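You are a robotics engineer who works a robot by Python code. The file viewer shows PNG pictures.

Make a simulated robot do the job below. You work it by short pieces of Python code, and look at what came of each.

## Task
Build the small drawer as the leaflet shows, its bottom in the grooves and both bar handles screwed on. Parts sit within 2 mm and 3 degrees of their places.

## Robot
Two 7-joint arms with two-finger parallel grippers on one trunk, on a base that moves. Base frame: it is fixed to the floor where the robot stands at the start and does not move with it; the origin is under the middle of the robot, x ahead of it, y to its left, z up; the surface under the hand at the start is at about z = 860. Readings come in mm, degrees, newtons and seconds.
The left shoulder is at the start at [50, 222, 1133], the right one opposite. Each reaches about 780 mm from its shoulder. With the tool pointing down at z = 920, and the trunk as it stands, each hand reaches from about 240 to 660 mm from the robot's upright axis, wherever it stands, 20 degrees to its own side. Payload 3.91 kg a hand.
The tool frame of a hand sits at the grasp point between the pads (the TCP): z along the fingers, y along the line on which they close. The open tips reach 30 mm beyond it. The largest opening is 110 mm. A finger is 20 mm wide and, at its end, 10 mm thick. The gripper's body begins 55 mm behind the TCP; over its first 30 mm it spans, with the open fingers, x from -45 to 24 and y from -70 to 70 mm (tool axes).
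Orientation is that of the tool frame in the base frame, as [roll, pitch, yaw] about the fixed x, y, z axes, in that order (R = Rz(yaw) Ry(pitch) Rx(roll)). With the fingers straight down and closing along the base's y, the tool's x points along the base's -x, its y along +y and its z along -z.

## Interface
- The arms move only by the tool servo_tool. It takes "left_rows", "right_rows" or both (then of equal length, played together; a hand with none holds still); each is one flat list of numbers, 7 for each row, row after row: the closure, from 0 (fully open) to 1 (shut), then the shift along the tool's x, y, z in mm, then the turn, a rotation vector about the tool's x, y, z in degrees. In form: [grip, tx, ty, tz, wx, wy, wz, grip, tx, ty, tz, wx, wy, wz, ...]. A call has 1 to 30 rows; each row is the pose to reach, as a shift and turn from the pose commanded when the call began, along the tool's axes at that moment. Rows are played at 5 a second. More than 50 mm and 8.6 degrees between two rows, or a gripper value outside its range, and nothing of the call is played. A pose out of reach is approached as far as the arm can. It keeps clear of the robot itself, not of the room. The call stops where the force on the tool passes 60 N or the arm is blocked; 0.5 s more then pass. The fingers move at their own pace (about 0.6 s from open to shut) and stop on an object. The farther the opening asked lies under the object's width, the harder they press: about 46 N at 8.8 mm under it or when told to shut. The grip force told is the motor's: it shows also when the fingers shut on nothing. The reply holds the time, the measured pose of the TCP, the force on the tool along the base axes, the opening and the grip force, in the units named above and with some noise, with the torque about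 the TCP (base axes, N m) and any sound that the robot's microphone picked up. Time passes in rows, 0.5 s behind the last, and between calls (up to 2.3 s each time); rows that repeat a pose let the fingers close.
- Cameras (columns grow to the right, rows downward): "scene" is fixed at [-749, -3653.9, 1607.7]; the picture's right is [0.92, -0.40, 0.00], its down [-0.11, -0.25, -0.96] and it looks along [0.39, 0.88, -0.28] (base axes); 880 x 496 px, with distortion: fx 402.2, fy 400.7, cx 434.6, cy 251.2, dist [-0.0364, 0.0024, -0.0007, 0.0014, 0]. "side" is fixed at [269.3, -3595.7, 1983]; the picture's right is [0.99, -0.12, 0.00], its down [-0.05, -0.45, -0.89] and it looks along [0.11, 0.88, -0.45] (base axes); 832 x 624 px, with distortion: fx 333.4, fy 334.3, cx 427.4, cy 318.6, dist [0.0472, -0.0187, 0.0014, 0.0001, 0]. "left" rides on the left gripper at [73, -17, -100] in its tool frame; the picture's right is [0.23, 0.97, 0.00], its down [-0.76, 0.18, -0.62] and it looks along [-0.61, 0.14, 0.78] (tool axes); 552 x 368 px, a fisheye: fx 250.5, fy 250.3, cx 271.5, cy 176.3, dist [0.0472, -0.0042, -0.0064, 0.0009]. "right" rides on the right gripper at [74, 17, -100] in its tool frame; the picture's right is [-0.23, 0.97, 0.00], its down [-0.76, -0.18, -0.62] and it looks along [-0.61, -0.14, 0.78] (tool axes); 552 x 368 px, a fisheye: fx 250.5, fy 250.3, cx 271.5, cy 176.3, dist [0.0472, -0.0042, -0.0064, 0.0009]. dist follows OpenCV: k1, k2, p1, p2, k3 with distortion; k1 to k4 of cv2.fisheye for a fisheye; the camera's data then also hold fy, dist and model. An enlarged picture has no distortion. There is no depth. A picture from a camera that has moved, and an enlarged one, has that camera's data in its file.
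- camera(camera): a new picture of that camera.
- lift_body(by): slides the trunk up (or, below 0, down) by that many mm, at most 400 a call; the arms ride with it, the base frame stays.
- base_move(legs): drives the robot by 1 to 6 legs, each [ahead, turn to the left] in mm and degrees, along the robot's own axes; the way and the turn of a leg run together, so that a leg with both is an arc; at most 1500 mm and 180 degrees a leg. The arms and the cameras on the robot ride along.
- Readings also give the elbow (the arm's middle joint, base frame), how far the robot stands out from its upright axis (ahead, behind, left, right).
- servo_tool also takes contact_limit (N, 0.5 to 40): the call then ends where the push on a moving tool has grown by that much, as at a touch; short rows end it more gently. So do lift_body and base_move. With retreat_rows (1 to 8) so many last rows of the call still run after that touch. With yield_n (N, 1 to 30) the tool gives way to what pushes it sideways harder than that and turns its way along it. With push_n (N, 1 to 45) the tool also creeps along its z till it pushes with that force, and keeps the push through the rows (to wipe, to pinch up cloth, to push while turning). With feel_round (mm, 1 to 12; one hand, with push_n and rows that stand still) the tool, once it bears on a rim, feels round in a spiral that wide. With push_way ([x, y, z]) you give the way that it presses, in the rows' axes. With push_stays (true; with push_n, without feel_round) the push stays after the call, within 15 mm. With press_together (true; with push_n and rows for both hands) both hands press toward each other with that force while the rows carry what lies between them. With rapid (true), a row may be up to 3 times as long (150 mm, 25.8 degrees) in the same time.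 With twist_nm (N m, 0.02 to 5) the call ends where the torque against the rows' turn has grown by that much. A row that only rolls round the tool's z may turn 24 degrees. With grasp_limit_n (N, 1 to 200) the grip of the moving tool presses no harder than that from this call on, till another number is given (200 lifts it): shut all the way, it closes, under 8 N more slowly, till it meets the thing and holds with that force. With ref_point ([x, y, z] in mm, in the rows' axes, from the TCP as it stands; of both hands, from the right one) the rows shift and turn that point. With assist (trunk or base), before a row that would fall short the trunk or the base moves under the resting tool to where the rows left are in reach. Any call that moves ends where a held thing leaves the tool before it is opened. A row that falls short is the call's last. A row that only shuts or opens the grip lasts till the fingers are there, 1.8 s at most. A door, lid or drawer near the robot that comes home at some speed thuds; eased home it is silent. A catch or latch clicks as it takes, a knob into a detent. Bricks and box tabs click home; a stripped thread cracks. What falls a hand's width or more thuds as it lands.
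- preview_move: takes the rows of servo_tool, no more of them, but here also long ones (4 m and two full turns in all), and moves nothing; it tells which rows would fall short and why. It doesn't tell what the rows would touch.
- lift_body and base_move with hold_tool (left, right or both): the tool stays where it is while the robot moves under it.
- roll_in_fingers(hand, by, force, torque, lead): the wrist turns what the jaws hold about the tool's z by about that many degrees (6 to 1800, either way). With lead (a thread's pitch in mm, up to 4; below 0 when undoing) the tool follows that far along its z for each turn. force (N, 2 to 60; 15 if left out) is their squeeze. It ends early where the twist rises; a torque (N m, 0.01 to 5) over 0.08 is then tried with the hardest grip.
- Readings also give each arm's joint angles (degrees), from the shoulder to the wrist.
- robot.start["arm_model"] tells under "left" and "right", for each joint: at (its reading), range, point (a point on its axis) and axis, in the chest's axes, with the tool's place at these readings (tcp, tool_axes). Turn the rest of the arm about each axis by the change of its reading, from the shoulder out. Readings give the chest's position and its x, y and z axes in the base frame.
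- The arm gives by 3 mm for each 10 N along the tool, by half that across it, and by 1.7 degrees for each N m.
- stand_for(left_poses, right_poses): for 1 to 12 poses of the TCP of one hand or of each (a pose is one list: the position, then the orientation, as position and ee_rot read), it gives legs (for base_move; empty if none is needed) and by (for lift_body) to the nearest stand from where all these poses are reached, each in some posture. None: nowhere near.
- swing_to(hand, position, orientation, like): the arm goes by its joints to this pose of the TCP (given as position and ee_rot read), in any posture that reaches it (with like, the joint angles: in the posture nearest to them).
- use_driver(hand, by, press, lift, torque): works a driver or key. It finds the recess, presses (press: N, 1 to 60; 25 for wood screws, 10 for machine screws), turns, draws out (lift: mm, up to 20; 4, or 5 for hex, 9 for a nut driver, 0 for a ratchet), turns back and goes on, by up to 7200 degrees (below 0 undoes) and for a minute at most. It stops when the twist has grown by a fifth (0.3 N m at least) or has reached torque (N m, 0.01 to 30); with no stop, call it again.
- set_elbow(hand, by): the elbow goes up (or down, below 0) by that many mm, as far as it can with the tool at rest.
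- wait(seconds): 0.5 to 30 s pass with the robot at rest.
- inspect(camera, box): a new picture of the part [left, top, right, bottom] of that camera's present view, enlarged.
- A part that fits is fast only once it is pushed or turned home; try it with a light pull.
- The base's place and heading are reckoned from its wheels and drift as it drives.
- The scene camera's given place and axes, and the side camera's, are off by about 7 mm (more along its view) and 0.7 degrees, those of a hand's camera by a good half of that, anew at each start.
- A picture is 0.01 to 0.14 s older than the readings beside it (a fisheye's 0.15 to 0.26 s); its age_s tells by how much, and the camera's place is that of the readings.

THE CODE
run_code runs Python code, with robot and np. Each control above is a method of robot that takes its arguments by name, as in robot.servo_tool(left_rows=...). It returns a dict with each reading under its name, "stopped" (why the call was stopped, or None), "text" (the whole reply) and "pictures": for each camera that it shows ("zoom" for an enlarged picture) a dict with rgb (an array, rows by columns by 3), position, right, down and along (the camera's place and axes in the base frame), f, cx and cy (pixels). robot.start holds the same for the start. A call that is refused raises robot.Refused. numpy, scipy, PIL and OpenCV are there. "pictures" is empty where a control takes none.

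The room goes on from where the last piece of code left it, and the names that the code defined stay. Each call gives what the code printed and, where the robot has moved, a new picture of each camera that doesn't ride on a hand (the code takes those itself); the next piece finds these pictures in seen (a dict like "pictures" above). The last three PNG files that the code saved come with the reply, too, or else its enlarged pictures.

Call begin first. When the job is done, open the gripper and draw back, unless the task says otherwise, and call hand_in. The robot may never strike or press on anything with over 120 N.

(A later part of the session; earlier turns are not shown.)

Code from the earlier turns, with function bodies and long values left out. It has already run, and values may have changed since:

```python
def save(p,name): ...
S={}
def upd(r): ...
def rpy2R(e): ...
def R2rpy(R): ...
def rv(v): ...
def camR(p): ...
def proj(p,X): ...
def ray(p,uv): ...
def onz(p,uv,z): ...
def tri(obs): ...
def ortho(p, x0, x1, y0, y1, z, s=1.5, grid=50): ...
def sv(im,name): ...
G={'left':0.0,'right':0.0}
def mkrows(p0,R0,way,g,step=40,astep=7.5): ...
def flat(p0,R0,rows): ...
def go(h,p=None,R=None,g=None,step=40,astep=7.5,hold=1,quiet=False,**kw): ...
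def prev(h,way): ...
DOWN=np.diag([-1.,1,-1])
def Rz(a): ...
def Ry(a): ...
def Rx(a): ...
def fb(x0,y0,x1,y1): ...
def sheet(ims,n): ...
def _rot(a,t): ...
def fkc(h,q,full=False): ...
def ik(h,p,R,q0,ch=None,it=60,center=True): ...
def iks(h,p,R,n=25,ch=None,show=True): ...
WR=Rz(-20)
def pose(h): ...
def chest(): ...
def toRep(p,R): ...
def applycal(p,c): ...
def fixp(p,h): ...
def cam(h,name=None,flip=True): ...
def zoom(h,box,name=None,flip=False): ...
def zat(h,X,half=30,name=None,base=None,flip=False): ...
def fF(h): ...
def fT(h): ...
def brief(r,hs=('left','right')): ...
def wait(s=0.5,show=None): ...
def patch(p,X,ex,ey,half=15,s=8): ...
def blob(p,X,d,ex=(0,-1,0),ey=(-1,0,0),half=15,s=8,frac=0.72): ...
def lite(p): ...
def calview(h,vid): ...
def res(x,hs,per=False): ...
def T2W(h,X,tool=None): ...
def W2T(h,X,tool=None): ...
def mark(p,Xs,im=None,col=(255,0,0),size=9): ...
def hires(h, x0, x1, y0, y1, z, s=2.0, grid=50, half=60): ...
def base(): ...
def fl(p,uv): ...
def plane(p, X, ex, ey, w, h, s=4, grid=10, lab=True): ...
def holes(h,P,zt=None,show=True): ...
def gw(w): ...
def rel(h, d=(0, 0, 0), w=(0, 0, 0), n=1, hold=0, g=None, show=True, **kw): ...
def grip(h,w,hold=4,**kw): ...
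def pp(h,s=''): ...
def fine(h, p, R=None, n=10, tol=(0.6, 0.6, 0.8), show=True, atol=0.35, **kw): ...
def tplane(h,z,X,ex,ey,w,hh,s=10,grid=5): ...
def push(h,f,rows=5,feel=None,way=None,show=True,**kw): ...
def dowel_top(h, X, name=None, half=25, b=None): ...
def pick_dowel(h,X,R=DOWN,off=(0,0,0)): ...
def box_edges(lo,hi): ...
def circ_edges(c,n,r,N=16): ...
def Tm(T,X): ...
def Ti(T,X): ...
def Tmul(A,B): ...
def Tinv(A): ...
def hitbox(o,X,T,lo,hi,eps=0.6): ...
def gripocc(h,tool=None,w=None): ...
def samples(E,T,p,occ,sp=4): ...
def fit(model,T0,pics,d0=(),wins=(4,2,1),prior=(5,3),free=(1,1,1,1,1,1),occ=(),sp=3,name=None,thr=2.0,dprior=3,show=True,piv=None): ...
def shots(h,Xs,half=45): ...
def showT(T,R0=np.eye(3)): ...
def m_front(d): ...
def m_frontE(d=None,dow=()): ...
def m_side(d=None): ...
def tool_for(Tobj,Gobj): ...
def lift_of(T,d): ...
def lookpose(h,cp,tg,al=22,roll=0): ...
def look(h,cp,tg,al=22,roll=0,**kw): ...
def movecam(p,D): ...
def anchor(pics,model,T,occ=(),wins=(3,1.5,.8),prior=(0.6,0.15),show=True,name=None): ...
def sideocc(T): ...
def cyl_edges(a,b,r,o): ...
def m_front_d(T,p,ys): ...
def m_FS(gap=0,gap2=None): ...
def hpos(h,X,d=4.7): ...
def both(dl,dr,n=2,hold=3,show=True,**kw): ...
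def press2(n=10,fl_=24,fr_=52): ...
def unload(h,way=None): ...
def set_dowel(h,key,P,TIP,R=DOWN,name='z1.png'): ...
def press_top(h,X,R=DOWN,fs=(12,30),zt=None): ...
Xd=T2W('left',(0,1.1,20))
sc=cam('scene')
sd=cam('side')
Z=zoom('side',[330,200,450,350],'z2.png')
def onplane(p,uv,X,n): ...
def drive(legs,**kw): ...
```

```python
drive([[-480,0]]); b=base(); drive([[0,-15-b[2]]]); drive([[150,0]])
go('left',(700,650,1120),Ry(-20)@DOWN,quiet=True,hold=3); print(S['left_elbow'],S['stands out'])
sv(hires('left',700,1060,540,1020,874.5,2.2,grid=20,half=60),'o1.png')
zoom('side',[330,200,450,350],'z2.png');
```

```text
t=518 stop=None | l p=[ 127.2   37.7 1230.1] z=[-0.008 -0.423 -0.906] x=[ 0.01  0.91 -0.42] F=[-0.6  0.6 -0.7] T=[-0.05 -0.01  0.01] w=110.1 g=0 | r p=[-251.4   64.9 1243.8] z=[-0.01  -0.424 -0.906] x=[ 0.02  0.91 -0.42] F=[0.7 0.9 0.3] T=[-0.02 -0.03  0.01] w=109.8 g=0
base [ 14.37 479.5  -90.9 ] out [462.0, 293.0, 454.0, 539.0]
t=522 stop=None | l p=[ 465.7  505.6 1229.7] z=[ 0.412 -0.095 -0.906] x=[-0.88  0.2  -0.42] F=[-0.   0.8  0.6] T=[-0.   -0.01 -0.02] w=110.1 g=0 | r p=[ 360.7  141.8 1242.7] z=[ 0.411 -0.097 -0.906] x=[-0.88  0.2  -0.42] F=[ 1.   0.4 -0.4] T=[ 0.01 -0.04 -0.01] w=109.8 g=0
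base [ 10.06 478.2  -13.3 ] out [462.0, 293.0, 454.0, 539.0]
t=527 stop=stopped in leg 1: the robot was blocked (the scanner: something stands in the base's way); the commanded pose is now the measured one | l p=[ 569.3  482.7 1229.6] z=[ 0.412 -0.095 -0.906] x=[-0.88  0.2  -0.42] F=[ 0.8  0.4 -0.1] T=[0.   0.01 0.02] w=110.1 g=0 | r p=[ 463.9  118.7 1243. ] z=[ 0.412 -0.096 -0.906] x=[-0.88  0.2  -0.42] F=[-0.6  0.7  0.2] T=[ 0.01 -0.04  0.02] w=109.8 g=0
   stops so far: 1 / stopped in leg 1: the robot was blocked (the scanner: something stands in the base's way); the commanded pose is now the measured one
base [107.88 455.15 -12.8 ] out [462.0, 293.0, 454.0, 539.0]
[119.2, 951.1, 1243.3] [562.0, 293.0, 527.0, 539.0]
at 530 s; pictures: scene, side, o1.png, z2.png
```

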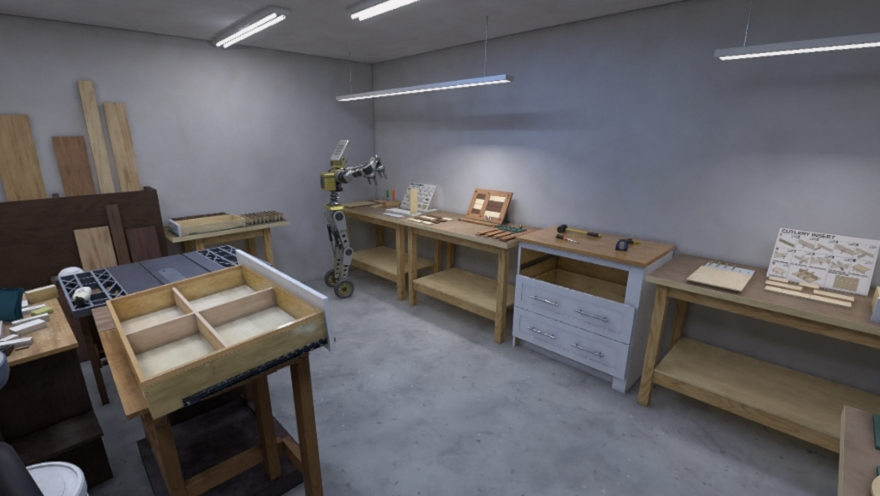

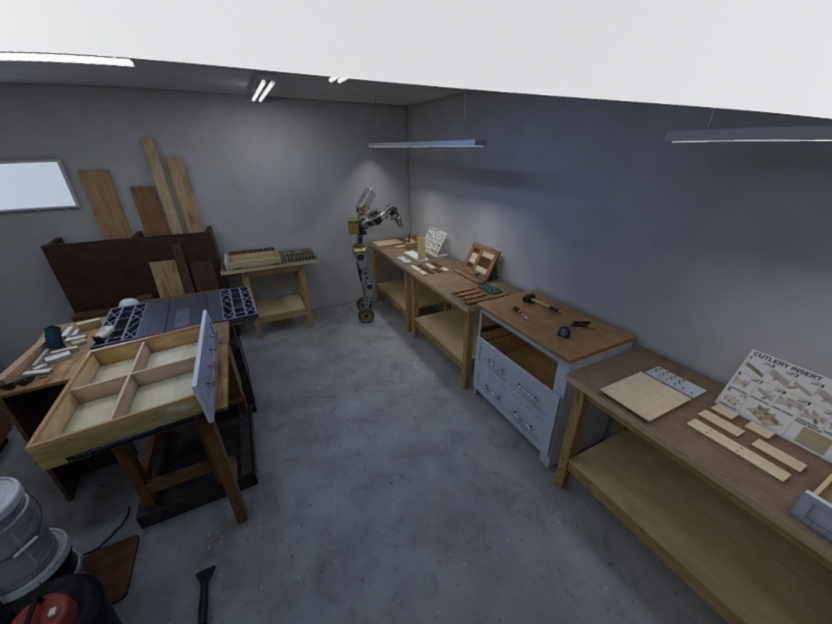

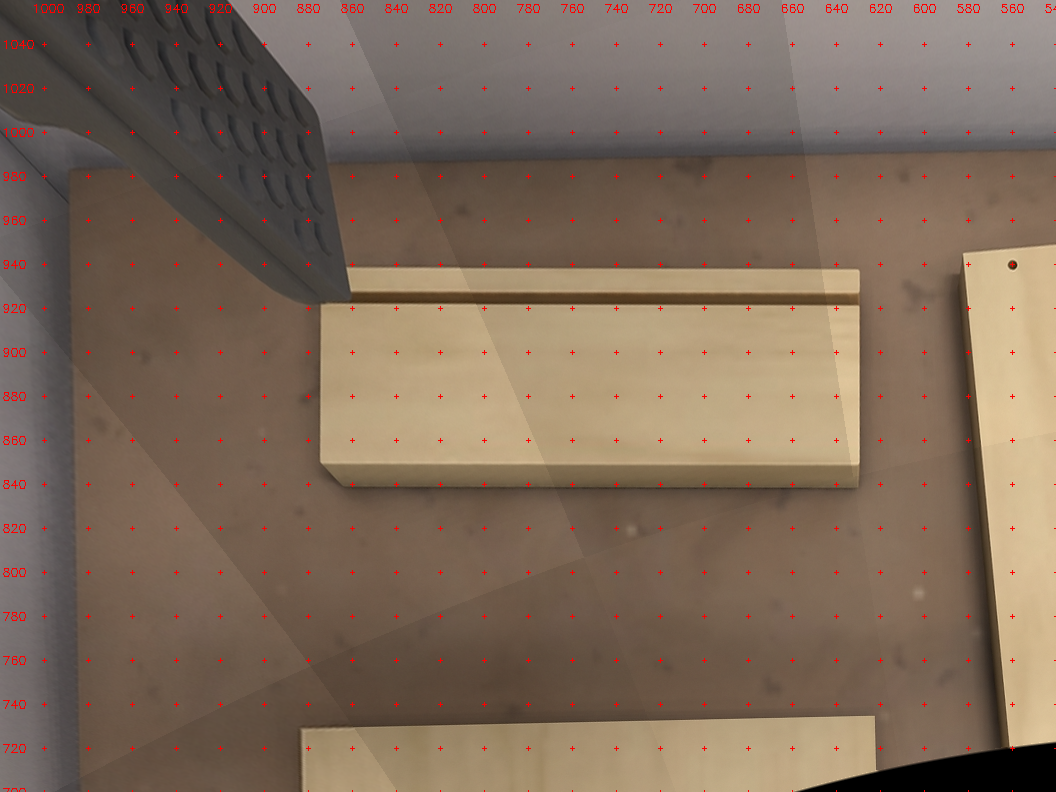

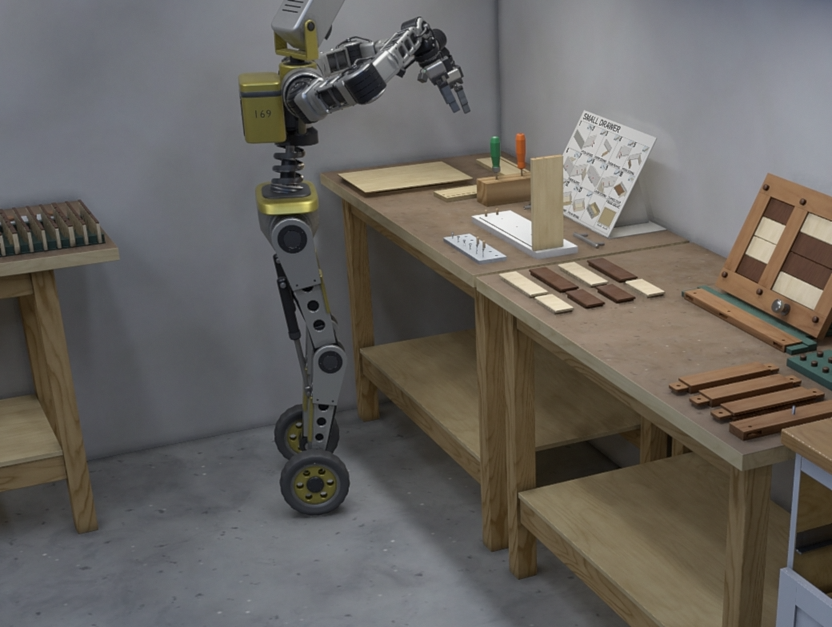

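```python
go('left',(600,520,1230),Ry(-20)@DOWN,quiet=True)
drive([[-15,0]]); b=base(); drive([[0,-88-b[2]]]); b=base(); drive([[-(620-b[1]),0]]); print(chest())
sh=Tm(chest(),(50,222,0)); print('shoulder',sh)
iks('left',(940,750,890),Rz(15)@Ry(-35)@DOWN); iks('left',(840,745,892),Rz(-90)@DOWN);iks('left',(840,745,892),Rz(90)@DOWN); print(S['left_joint angles'])
```

```text
t=533 stop=None | l p=[ 588.2  524.3 1230.8] z=[ 0.339  0.002 -0.941] x=[-0.94 -0.   -0.34] F=[-1.  -0.6 -0.2] T=[-0.02 -0.   -0.01] w=110.1 g=0 | r p=[ 450.2  120.2 1242.6] z=[ 0.412 -0.096 -0.906] x=[-0.88  0.2  -0.42] F=[ 0.2 -0.1 -1. ] T=[ 0.01 -0.01 -0.01] w=109.8 g=0
   stops so far: 1
base [ 99.3  458.49 -12.7 ] out [496.0, 293.0, 465.0, 539.0]
t=536 stop=None | l p=[ 277.9    1.6 1230.5] z=[ 0.085 -0.328 -0.941] x=[-0.23  0.91 -0.34] F=[0.7 0.3 0.1] T=[-0.01  0.04  0.02] w=110.1 g=0 | r p=[-144.9   36.  1242.5] z=[ 0.002 -0.423 -0.906] x=[-0.02  0.91 -0.42] F=[-0.  -0.4 -0.3] T=[0.01 0.02 0.02] w=109.8 g=0
   stops so far: 1
base [ 97.25 456.36 -89.  ] out [496.0, 293.0, 466.0, 539.0]
t=538 stop=None | l p=[ 274.9  170.6 1230.3] z=[ 0.085 -0.33  -0.94 ] x=[-0.23  0.91 -0.34] F=[-0.8  0.2  0.4] T=[-0.02  0.01 -0.02] w=110.1 g=0 | r p=[-149.2  204.3 1242.8] z=[ 0.009 -0.424 -0.906] x=[-0.02  0.91 -0.42] F=[-0.2  0.1  0.3] T=[-0.01  0.   -0.01] w=109.8 g=0
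   stops so far: 1
base [ 96.68 627.58 -88.7 ] out [495.0, 293.0, 465.0, 539.0]
(array([  93.49,  629.06, 1240.5 ]), array([[ 0.02,  1.  ,  0.  ],
       [-1.  ,  0.02,  0.  ],
       [ 0.  ,  0.  ,  1.  ]]))
shoulder [ 316.63  584.46 1240.52]
   left [ -24.   83. -102.   35. -116.  -23.  -29.] margin 33 elbow [ 609.  617. 1193.]
   left [-21.  50. 106.  35.   6. -53.   3.] margin 33 elbow [ 555.  658. 1077.]
   left [ 138.   97.  103.   35. -126.  -21.  -26.] margin 32 elbow [ 609.  624. 1197.]
   left [ -21.   83. -105.   35.   65.   24.  151.] margin 21 elbow [ 609.  616. 1192.]
   left [ 123.  127. -124.   35. -113.   39. -150.] margin 20 elbow [ 563.  722. 1142.]
   left [ -28.   85. -109.   36. -125.  -63. -122.] margin 34 elbow [ 611.  618. 1204.]
   left [129.  95.  99.  36.  49.  61.  59.] margin 34 elbow [ 611.  624. 1209.]
   left [ 131.   95.   98.   36. -131.  -61. -121.] margin 33 elbow [ 611.  624. 1209.]
   left [-34.  51. 102.  36.  24. -90. -99.] margin 25 elbow [ 557.  690. 1099.]
   left [ 116.  127. -116.   36.  -95.   75.   92.] margin 20 elbow [ 562.  734. 1160.]
   left [ -28.   85. -109.   36. -125.  -63.   57.] margin 34 elbow [ 611.  618. 1204.]
   left [ 128.   95.  101.   36.   48.   61. -121.] margin 34 elbow [ 611.  625. 1210.]
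   left [ 131.   95.   98.   36. -131.  -61.   59.] margin 33 elbow [ 611.  624. 1209.]
   left [-27.  52. 111.  36.  10. -92.  76.] margin 23 elbow [ 561.  672. 1093.]
   left [ 120.  128. -111.   36. -104.   77.  -89.] margin 19 elbow [ 560.  732. 1149.]
[106.6, 40.4, -78.4, 103.5, 88.2, -104.0, 74.5]
at 538 s; pictures: scene, side
```

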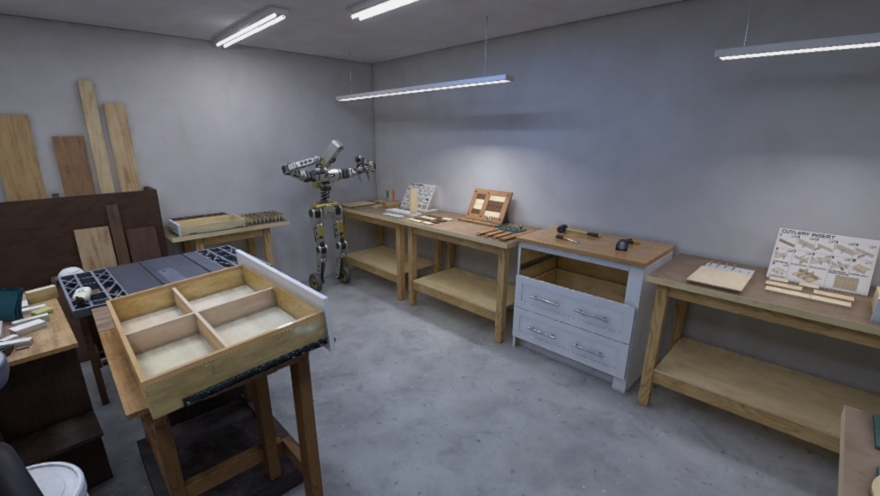

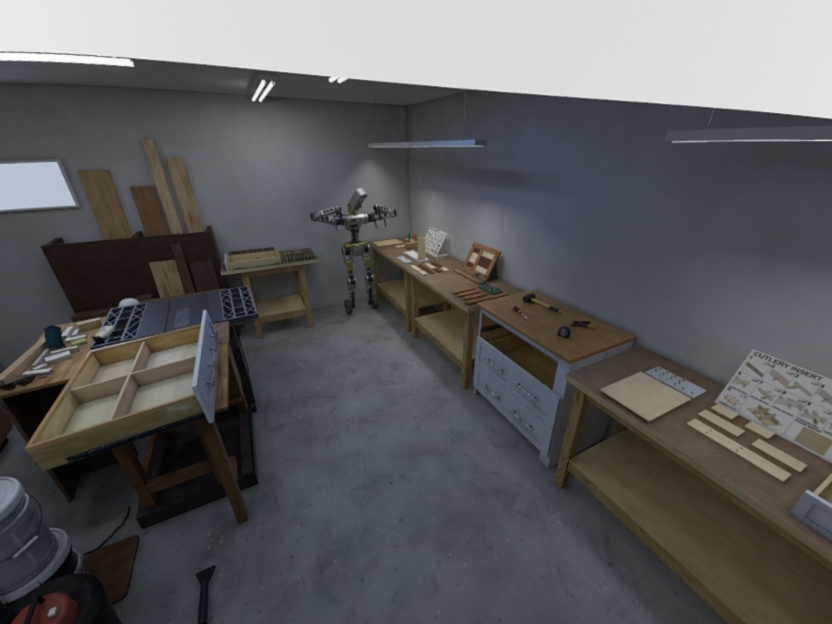

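```python
way=[((560,280,1200),Rz(-45)@Ry(-15)@DOWN),((740,560,1150),Rz(0)@Ry(-15)@DOWN),((810,730,1040),Rz(10)@Ry(-15)@DOWN)]
prev('left',way+[((945,750,895),Rz(0)@Ry(-38)@DOWN)])
for p,R in way: r=go('left',p,R,hold=3); print(S['left_joint angles'],WR@np.array(S['left_elbow']))
sv(hires('left',700,1000,580,960,874.5,2.6,grid=20,half=60),'o1.png')
```

```text
every row is in reach
t=541 stop=None | l p=[ 562.3  277.3 1201. ] z=[ 0.183 -0.183 -0.966] x=[-0.68  0.68 -0.26] F=[-0.2  0.2  0.5] T=[-0.01  0.01  0.  ] w=110.1 g=0
   stops so far: 1
[107.5, 85.9, -79.2, 108.6, 86.0, -110.2, 63.2] [ 613.61  554.37 1255.4 ]
t=544 stop=None | l p=[ 738.2  565.2 1150.4] z=[ 0.257  0.002 -0.966] x=[-0.97 -0.   -0.26] F=[-0.  -0.3 -0.2] T=[ 0.01  0.02 -0.01] w=110.1 g=0
   stops so far: 1
[84.6, 137.2, -72.0, 106.1, 85.0, -94.7, 57.0] [ 529.05  793.94 1268.2 ]
t=546 stop=None | l p=[ 811.9  727.  1040. ] z=[ 0.254  0.042 -0.966] x=[-0.95 -0.16 -0.26] F=[0.4 1.3 0.5] T=[ 0.01  0.01 -0.04] w=110.1 g=0
   stops so far: 1
[92.9, 145.8, -91.3, 82.5, 78.9, -77.9, 35.8] [ 496.08  822.64 1223.3 ]
at 546 s; pictures: scene, side, o1.png
```

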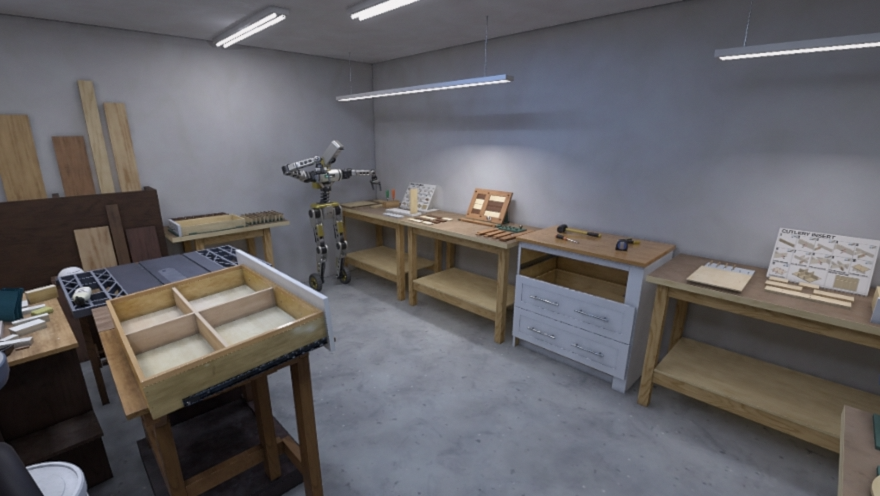

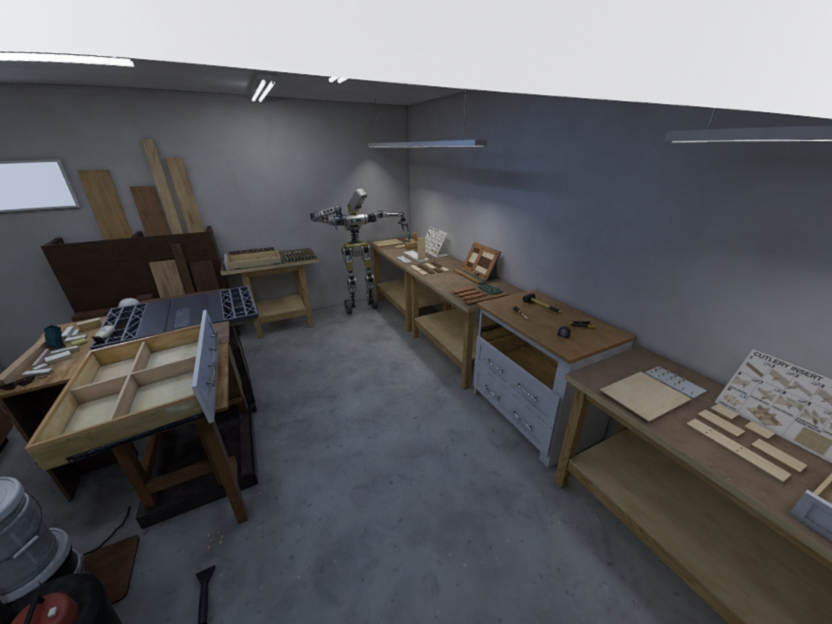

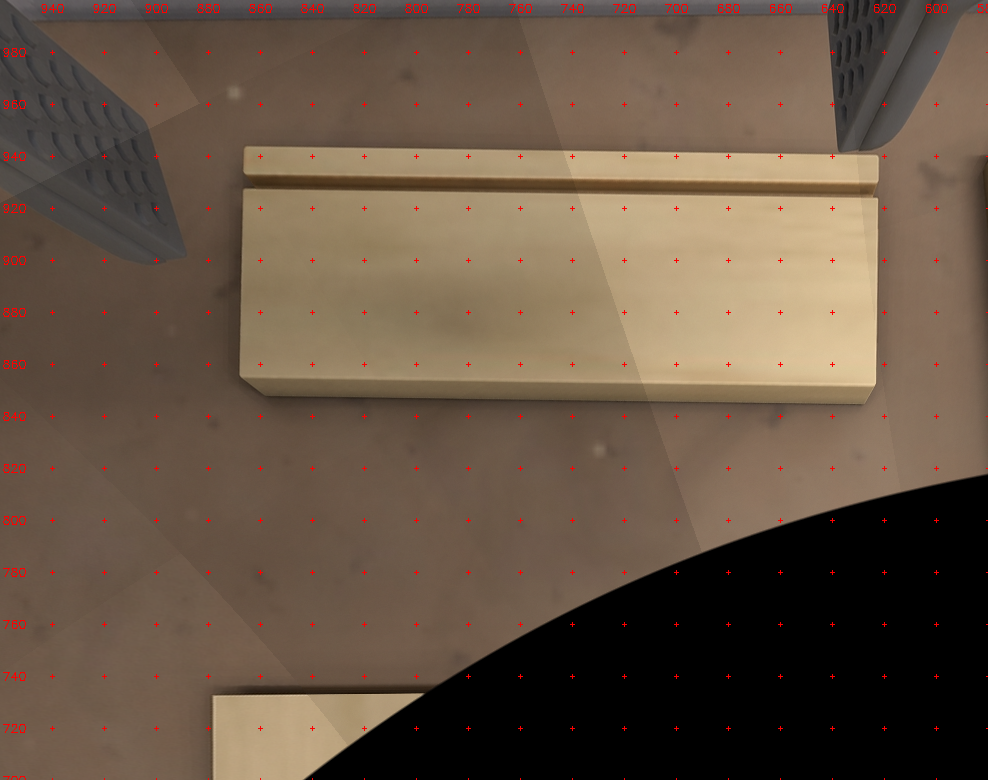

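```python
Rh=Rz(-0.8)@Ry(-35)@DOWN
go('left',(900,745,980),Rh,g=gw(60),quiet=True)
go('left',(946,745,935),Rh,hold=2)
rel('left',(0,0,-38),n=8,contact_limit=4)
if pose('left')[0][2]<901:
    rel('left',(-69,0,0),n=14,contact_limit=12)
    rel('left',(8,0,0)); rel('left',(0,0,60),n=2)
go('left',(790,740,1030),Ry(-10)@DOWN,g=0,hold=3)
sv(hires('left',700,1000,580,960,874.5,2.6,grid=20,half=60),'o1.png')
```

```text
t=548 stop=None | l p=[943.8 744.4 935.9] z=[ 0.569 -0.01  -0.822] x=[-0.82  0.01 -0.57] F=[ 0.2 -0.4  0. ] T=[ 0.02 -0.02  0.01] w=59.7 g=0
   stops so far: 1
t=550 stop=None | l p=[946.1 743.8 896.8] z=[ 0.569 -0.008 -0.822] x=[-0.82  0.01 -0.57] F=[-0.1 -0.1  0. ] T=[ 0.02  0.   -0.01] w=59.7 g=0
   stops so far: 1
t=553 stop=None | l p=[877.3 746.7 898.3] z=[ 0.571 -0.006 -0.821] x=[-0.82  0.01 -0.57] F=[1.1 0.3 1.2] T=[-0.   -0.03 -0.03] w=59.7 g=0
   stops so far: 1
t=554 stop=None | l p=[886.3 745.1 897.7] z=[ 0.569 -0.01  -0.822] x=[-0.82  0.01 -0.57] F=[-0.6 -0.4  0.5] T=[ 0.01 -0.   -0.01] w=59.7 g=0
   stops so far: 1
t=555 stop=None | l p=[883.5 747.1 956.5] z=[ 0.569 -0.008 -0.822] x=[-0.82  0.01 -0.57] F=[-0.6 -0.6 -0.3] T=[-0.01  0.    0.01] w=59.7 g=0
   stops so far: 1
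t=556 stop=None | l p=[ 791.3  740.1 1030. ] z=[ 0.175 -0.001 -0.985] x=[-0.98  0.01 -0.18] F=[ 0.1 -0.1  0.1] T=[ 0.01 -0.01  0.01] w=109.4 g=0
   stops so far: 1
at 556 s; pictures: scene, side, o1.png
```

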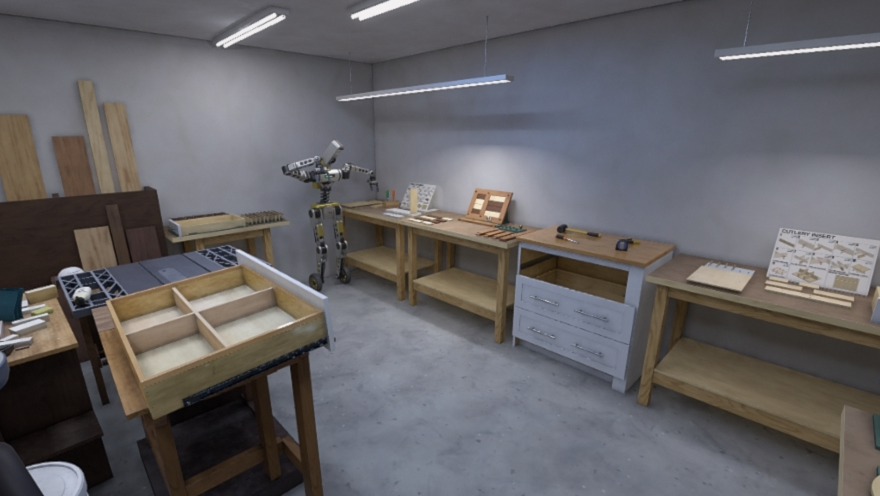

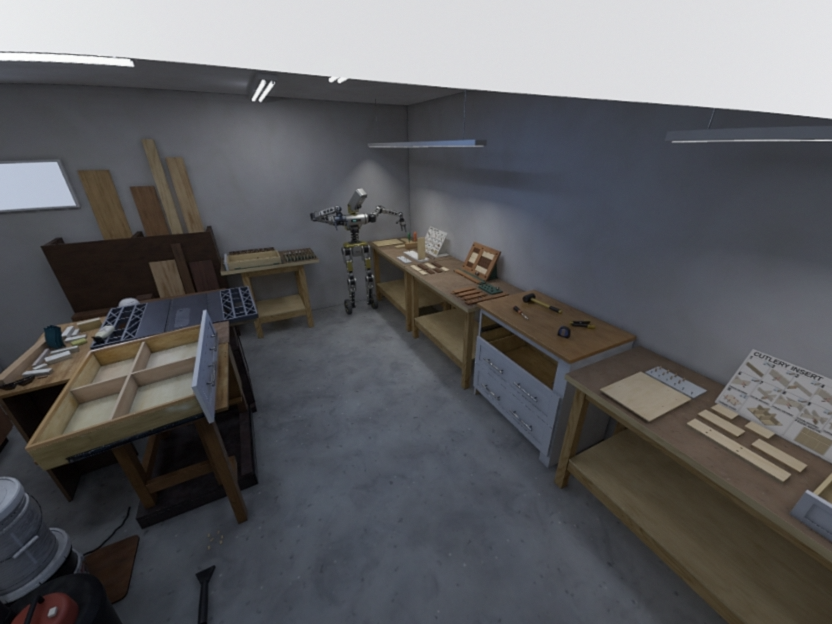

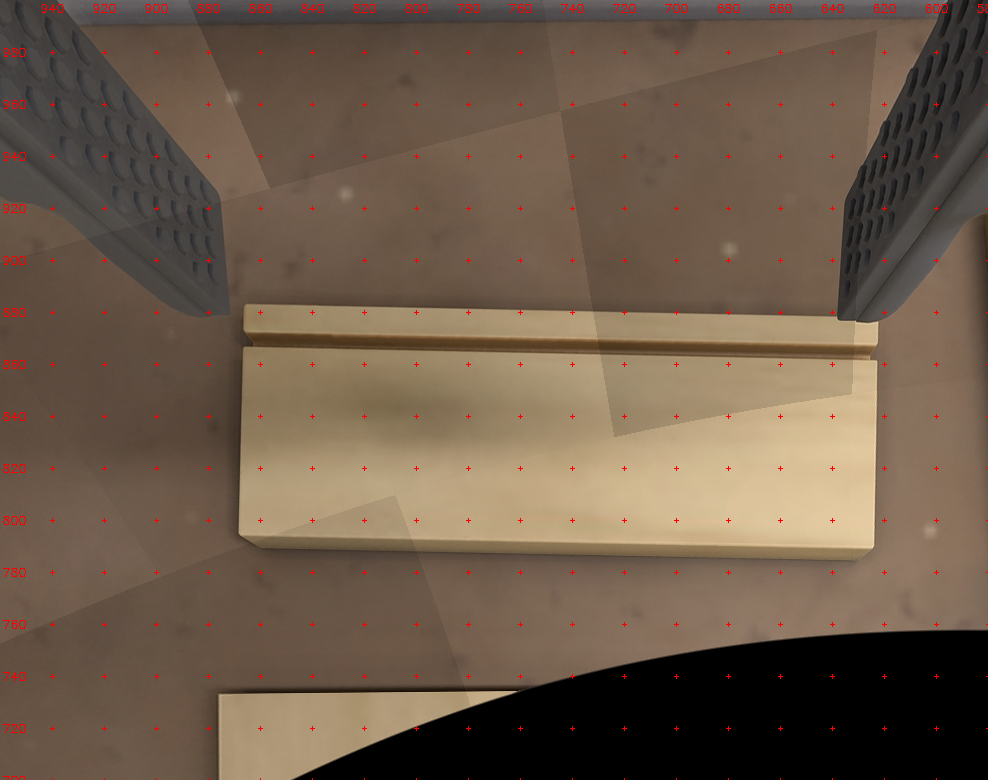

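```python
Rg=Rz(88.85)@DOWN
go('left',(820,745,1000),Rz(45)@DOWN,quiet=True); go('left',(836,745,960),Rg,quiet=True)
fine('left',(837,745,918),Rg,tol=(1.5,2,2)); print(S['left_joint angles'])
p=cam('left'); sv(mark(p,[(881,745,874.5),(792,745,874.5),(881.5,790,874.5),(793,790,874.5)])[::-1,::-1].copy(),'l.png')
```

```text
tries 1 t=562 stop=None | l p=[837.4 744.3 916.9] z=[ 0. -0. -1.] x=[-0.02 -1.    0.  ] F=[ 0.3 -0.2  0.2] T=[ 0.01  0.02 -0.02] w=109.4 g=0
   stops so far: 1
[94.3, 124.0, -126.0, 42.7, 113.3, -66.8, 92.3]
at 562 s; pictures: scene, side, l.png
```

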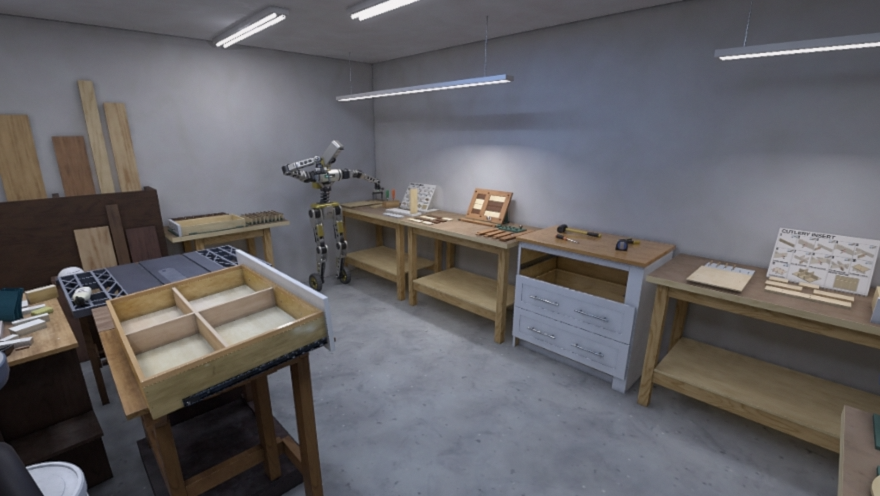

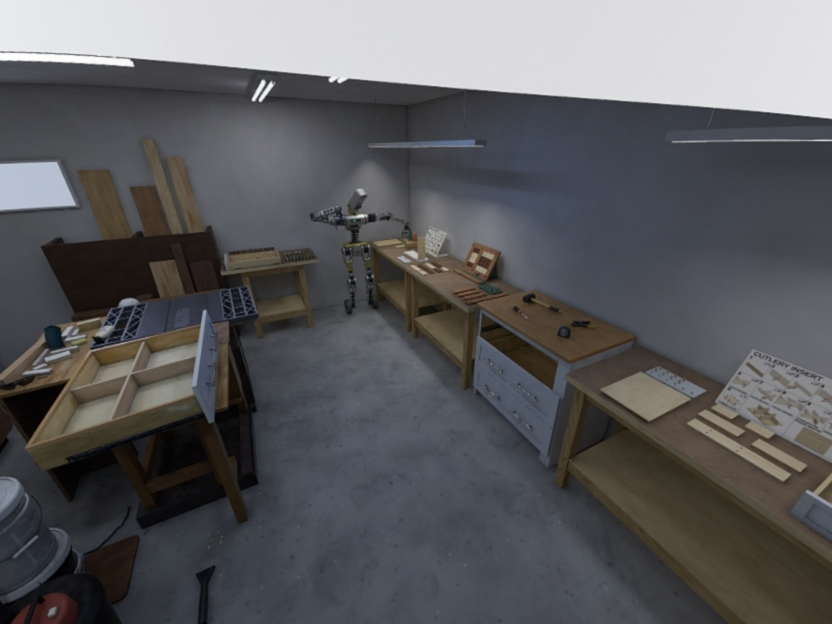

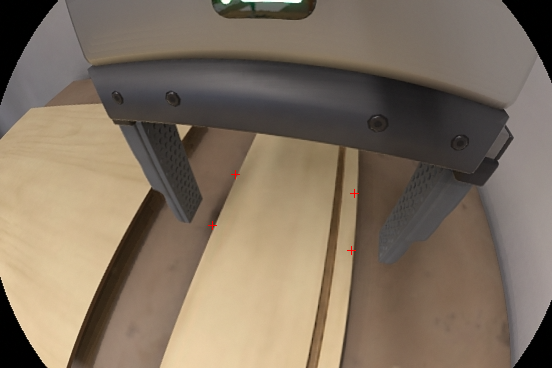

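```python
rel('left',(0,0,-30),n=12,contact_limit=3)
zc=pose('left')[0][2]
if zc<896:
    rel('left',(0,0,0.5),hold=1,show=False)
    grip('left',70,hold=5); GP=pose('left')
    rel('left',(0,0,20),n=3,hold=3)
    way=[((800,735,1020),Rg),((640,680,1030),Rz(45)@DOWN),((560,560,1030),Rz(0)@DOWN),((490,400,1020),Rz(-50)@DOWN),((455,262,970),Rz(-90)@DOWN)]
    prev('left',way)
    for p,R in way:
        r=go('left',p,R,step=25,astep=5,quiet=True)
        if r['stopped'] or 'out of reach' in r['text']: break
    brief(r,('left',))
cam('left','l.png'); zoom('side',[380,215,450,275],'z2.png');
```

```text
t=565 stop=stopped in row 12 (left hand): the force on the tool changed by as much as was asked; the commanded pose now lies on the row's line, as far along as the tool got | l p=[837.7 746.8 889.7] z=[ 0.     0.002 -1.   ] x=[-0.02 -1.   -0.  ] F=[-0.3  0.5  1.6] T=[-0.01  0.03 -0.03] w=109.4 g=0
   stops so far: 1 / stopped in row 12 (left hand): the force on the tool changed by as much as was asked; the commanded pose now lies on the row's line, as far along as the tool got
t=567 stop=None | l p=[836.8 745.8 890.4] z=[ 0.     0.002 -1.   ] x=[-0.02 -1.   -0.  ] F=[-1.2  0.6  0.3] T=[-0.11  0.11 -0.02] w=89.4 g=46
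   stops so far: 1
t=569 stop=None | l p=[837.  746.5 909.5] z=[ 0. -0. -1.] x=[-0.02 -1.    0.  ] F=[-0.5  0.5 -1.8] T=[ 0.01  0.01 -0.01] w=89.4 g=46
   stops so far: 1
left hand would fall short: row 2, 3, 4 (row 2: joint 2, 5 at its end (1 is at the shoulder); short by 10.0 mm and 2.0 degrees; another posture of the arm reaches the last pose; with assist the robot looks for a place from which the rows are in reach)
t=573 stop=None | l p=[ 646.9  682.2 1026.9] z=[ 0.002  0.003 -1.   ] x=[-0.69 -0.73 -0.  ] F=[ 0.4  0.4 -2.2] T=[-0.02 -0.02  0.02] w=89.4 g=46
   left hand out of reach, approached as far as the arm can: row 9 (row 9: joint 2, 5 at its end (1 is at the shoulder); short by 6.0 mm and 2.0 degrees) / stops so far: 1
at 573 s; pictures: scene, side, l.png, z2.png
```

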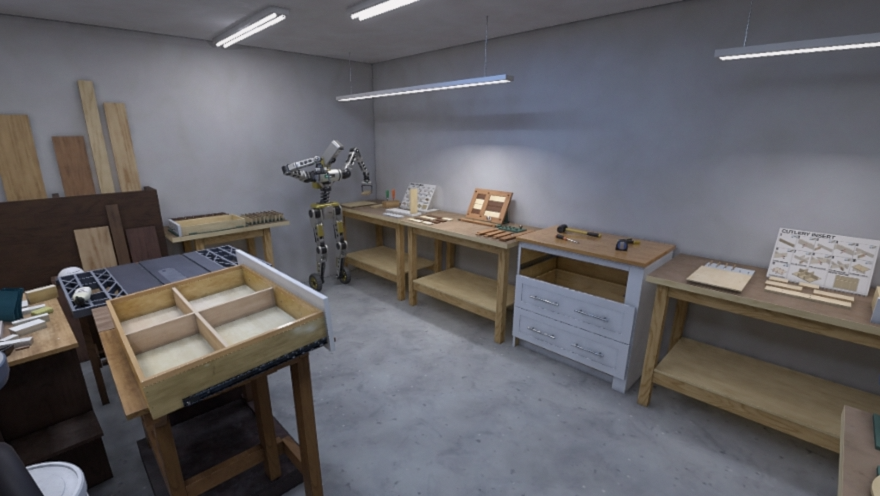

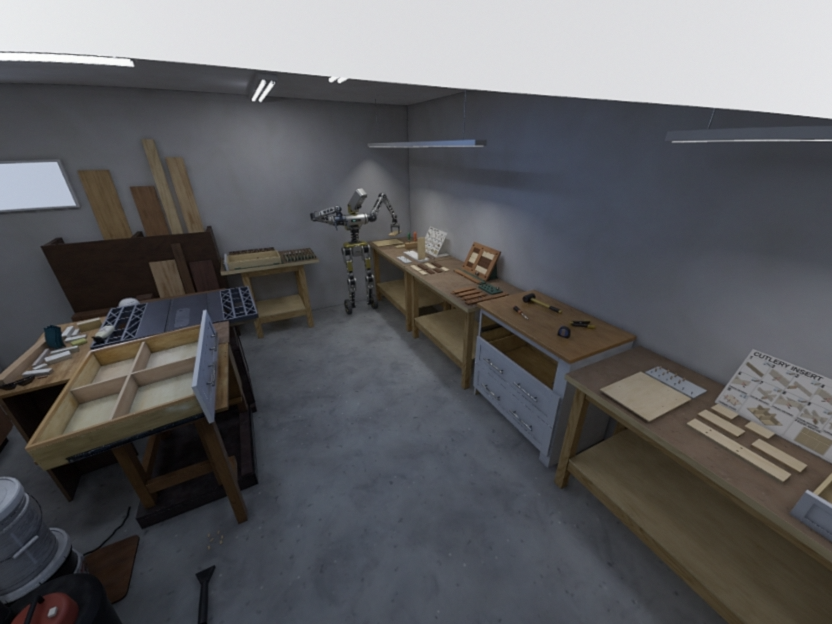

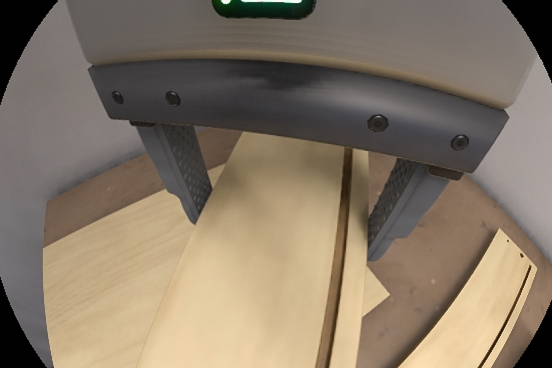

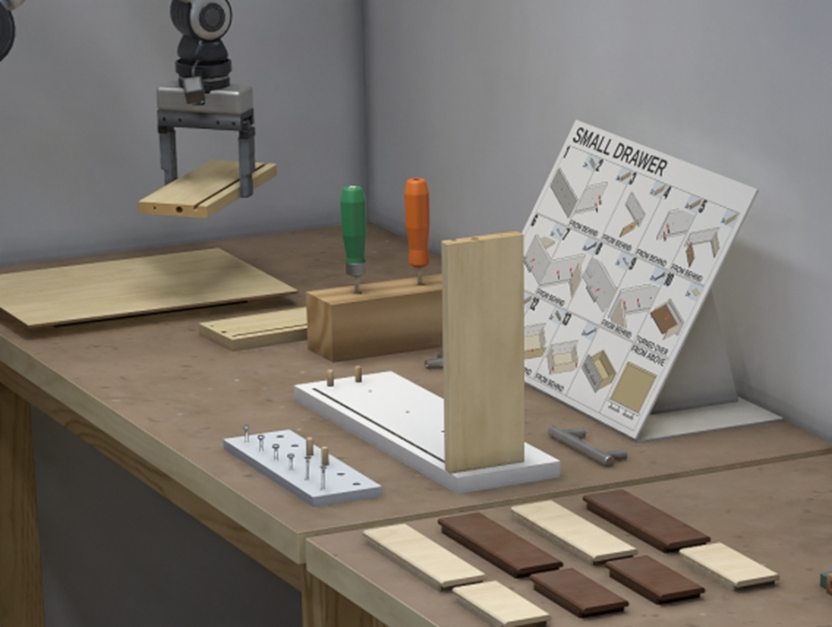

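```python
print(S['left_joint angles'])
way=[((720,660,1120),Rz(45)@DOWN),((700,520,1130),Rz(10)@DOWN),((620,380,1130),Rz(-30)@DOWN),((500,280,1100),Rz(-80)@DOWN),((455,262,970),Rz(-90)@DOWN)]
p0,R0=pose('left')
t=robot.preview_move(left_rows=flat(p0,R0,[(np.array(p,float),R,G['left']) for p,R in way]))['text']; print(t)
if 'every row' in t:
    for p,R in way:
        r=go('left',p,R,step=25,astep=5,quiet=True); print(S['left_joint angles'])
        if r['stopped'] or 'out of reach' in r['text']: break
    brief(r,('left',))
cam('left','l.png');
```

```text
[17.9, 146.8, -108.4, 116.1, 164.0, -27.9, 43.8]
left hand would fall short: row 1, 2, 3 (row 1: joint 2, 5 at its end (1 is at the shoulder); short by 112.0 mm and 1.0 degrees; another posture of the arm reaches the last pose; with assist the robot looks for a place from which the rows are in reach)
at 573 s; pictures: scene, side, l.png
```

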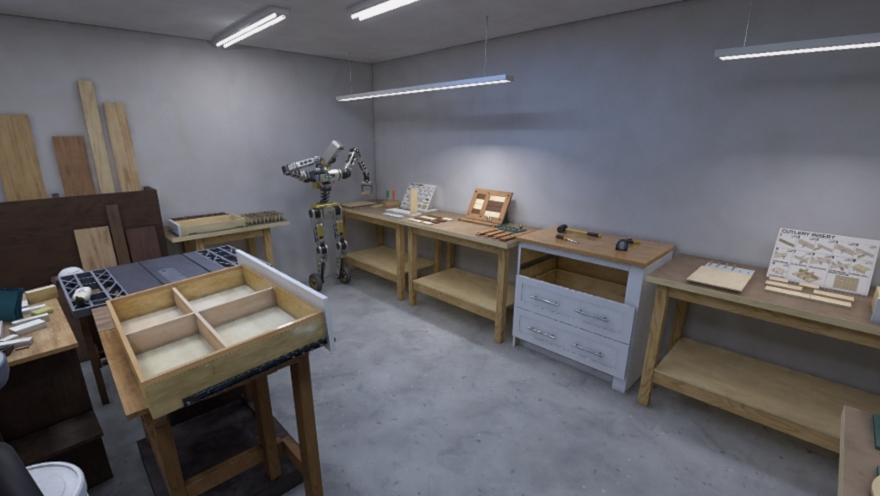

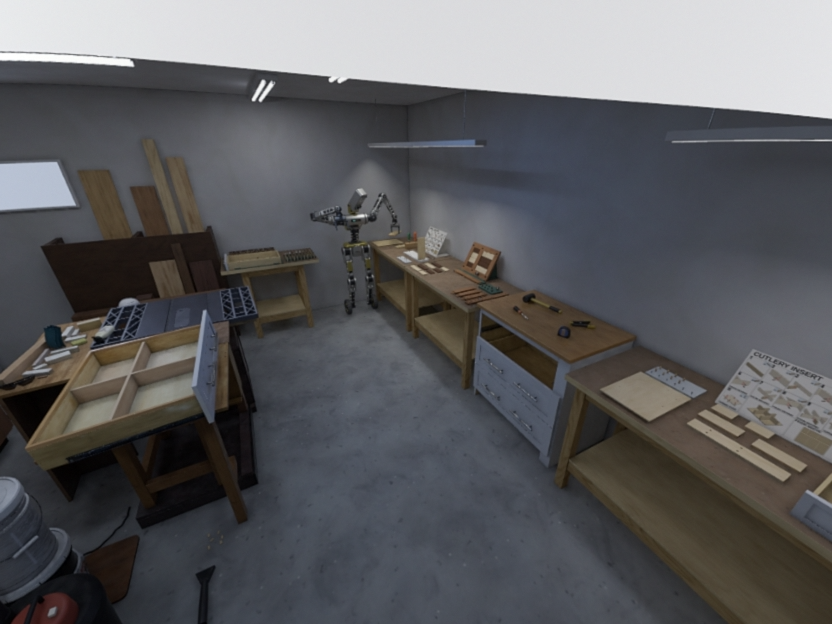

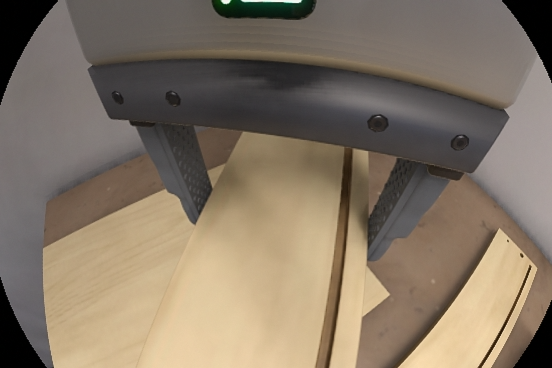

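```python
def ok(h,way,show=True):
    p0,R0=pose(h); t=robot.preview_move(**{h+'_rows':flat(p0,R0,[(np.array(p,float),R,G[h]) for p,R in way])})['text']
    if show: print(t[:170])
    return 'every row' in t
def run(h,way,step=25,astep=5,hold=1,**kw):
    for p,R in way:
        r=go(h,p,R,step=step,astep=astep,hold=hold,quiet=True,**kw)
        if r['stopped'] or 'out of reach' in r['text']: break
    brief(r,(h,)); print(S[h+'_joint angles']); return r
Y=lambda a:Rz(a)@DOWN
cands=[[((800,700,1010),Y(45)),((850,600,1110),Y(30)),((790,450,1120),Y(0)),((650,330,1120),Y(-40)),((455,262,1000),Y(-90))],
[((700,560,1000),Y(20)),((560,450,1000),Y(-30)),((455,262,970),Y(-90))],
[((650,560,980),Y(45)),((540,430,980),Y(-20)),((455,262,970),Y(-90))],
[((780,640,980),Y(45)),((740,600,990),Y(0)),((560,500,990),Y(0)),((500,380,990),Y(-50)),((455,262,970),Y(-90))]]
for w in cands: ok('left',w)
```

```text
every row is in reach
every row is in reach
every row is in reach
every row is in reach
at 573 s; pictures: scene, side
```

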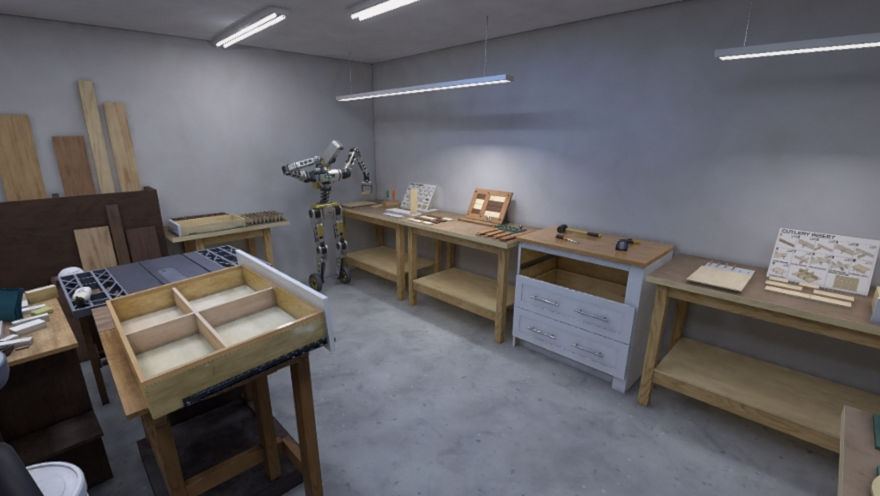

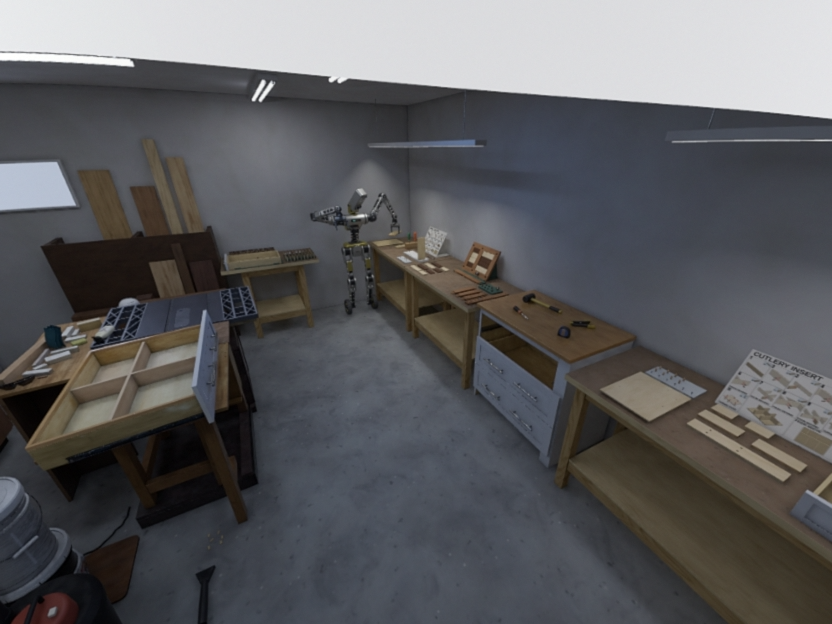

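```python
w=[((640,570,985),Y(45)),((505,440,985),Y(-20)),((455,262,970),Y(-90))]
if ok('left',w):
    r=run('left',w)
    if not r['stopped'] and 'out of reach' not in r['text']:
        go('left',(452,262,905),Y(-90),step=20,quiet=True)
        p=cam('left','l.png')
        rel('left',(0,0,-22),n=10,contact_limit=3)
        grip('left',110); rel('left',(0,0,80),n=3,hold=1)
zoom('side',[380,215,450,275],'z2.png');
```

```text
every row is in reach
t=581 stop=None | l p=[455.2 262.1 971.8] z=[ 0.002  0.    -1.   ] x=[-0.  1. -0.] F=[-0.   0.9 -0.7] T=[ 0.03 -0.01  0.02] w=89.4 g=46
   stops so far: 1
[-43.6, 127.5, 11.0, 112.6, 104.9, -46.4, 33.8]
t=585 stop=stopped in row 9 (left hand): the force on the tool changed by as much as was asked; the commanded pose now lies on the row's line, as far along as the tool got | l p=[451.6 261.2 889.9] z=[ 0.002 -0.    -1.   ] x=[0. 1. 0.] F=[ 0.2  1.2 -1.7] T=[-0.02  0.06  0.01] w=89.4 g=46
   stops so far: 1 / stopped in row 9 (left hand): the force on the tool changed by as much as was asked; the commanded pose now lies on the row's line, as far along as the tool got
t=586 stop=None | l p=[451.6 261.2 889.8] z=[ 0.002 -0.    -1.   ] x=[0. 1. 0.] F=[0.  0.1 0.2] T=[ 0.01 -0.01 -0.04] w=109.3 g=0
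   stops so far: 1
t=588 stop=None | l p=[450.3 262.4 970.2] z=[ 0.002 -0.    -1.   ] x=[0. 1. 0.] F=[-0.3 -0.1 -0.2] T=[0.   0.   0.01] w=109.3 g=0
   stops so far: 1
at 587 s; pictures: scene, side, l.png, z2.png
```

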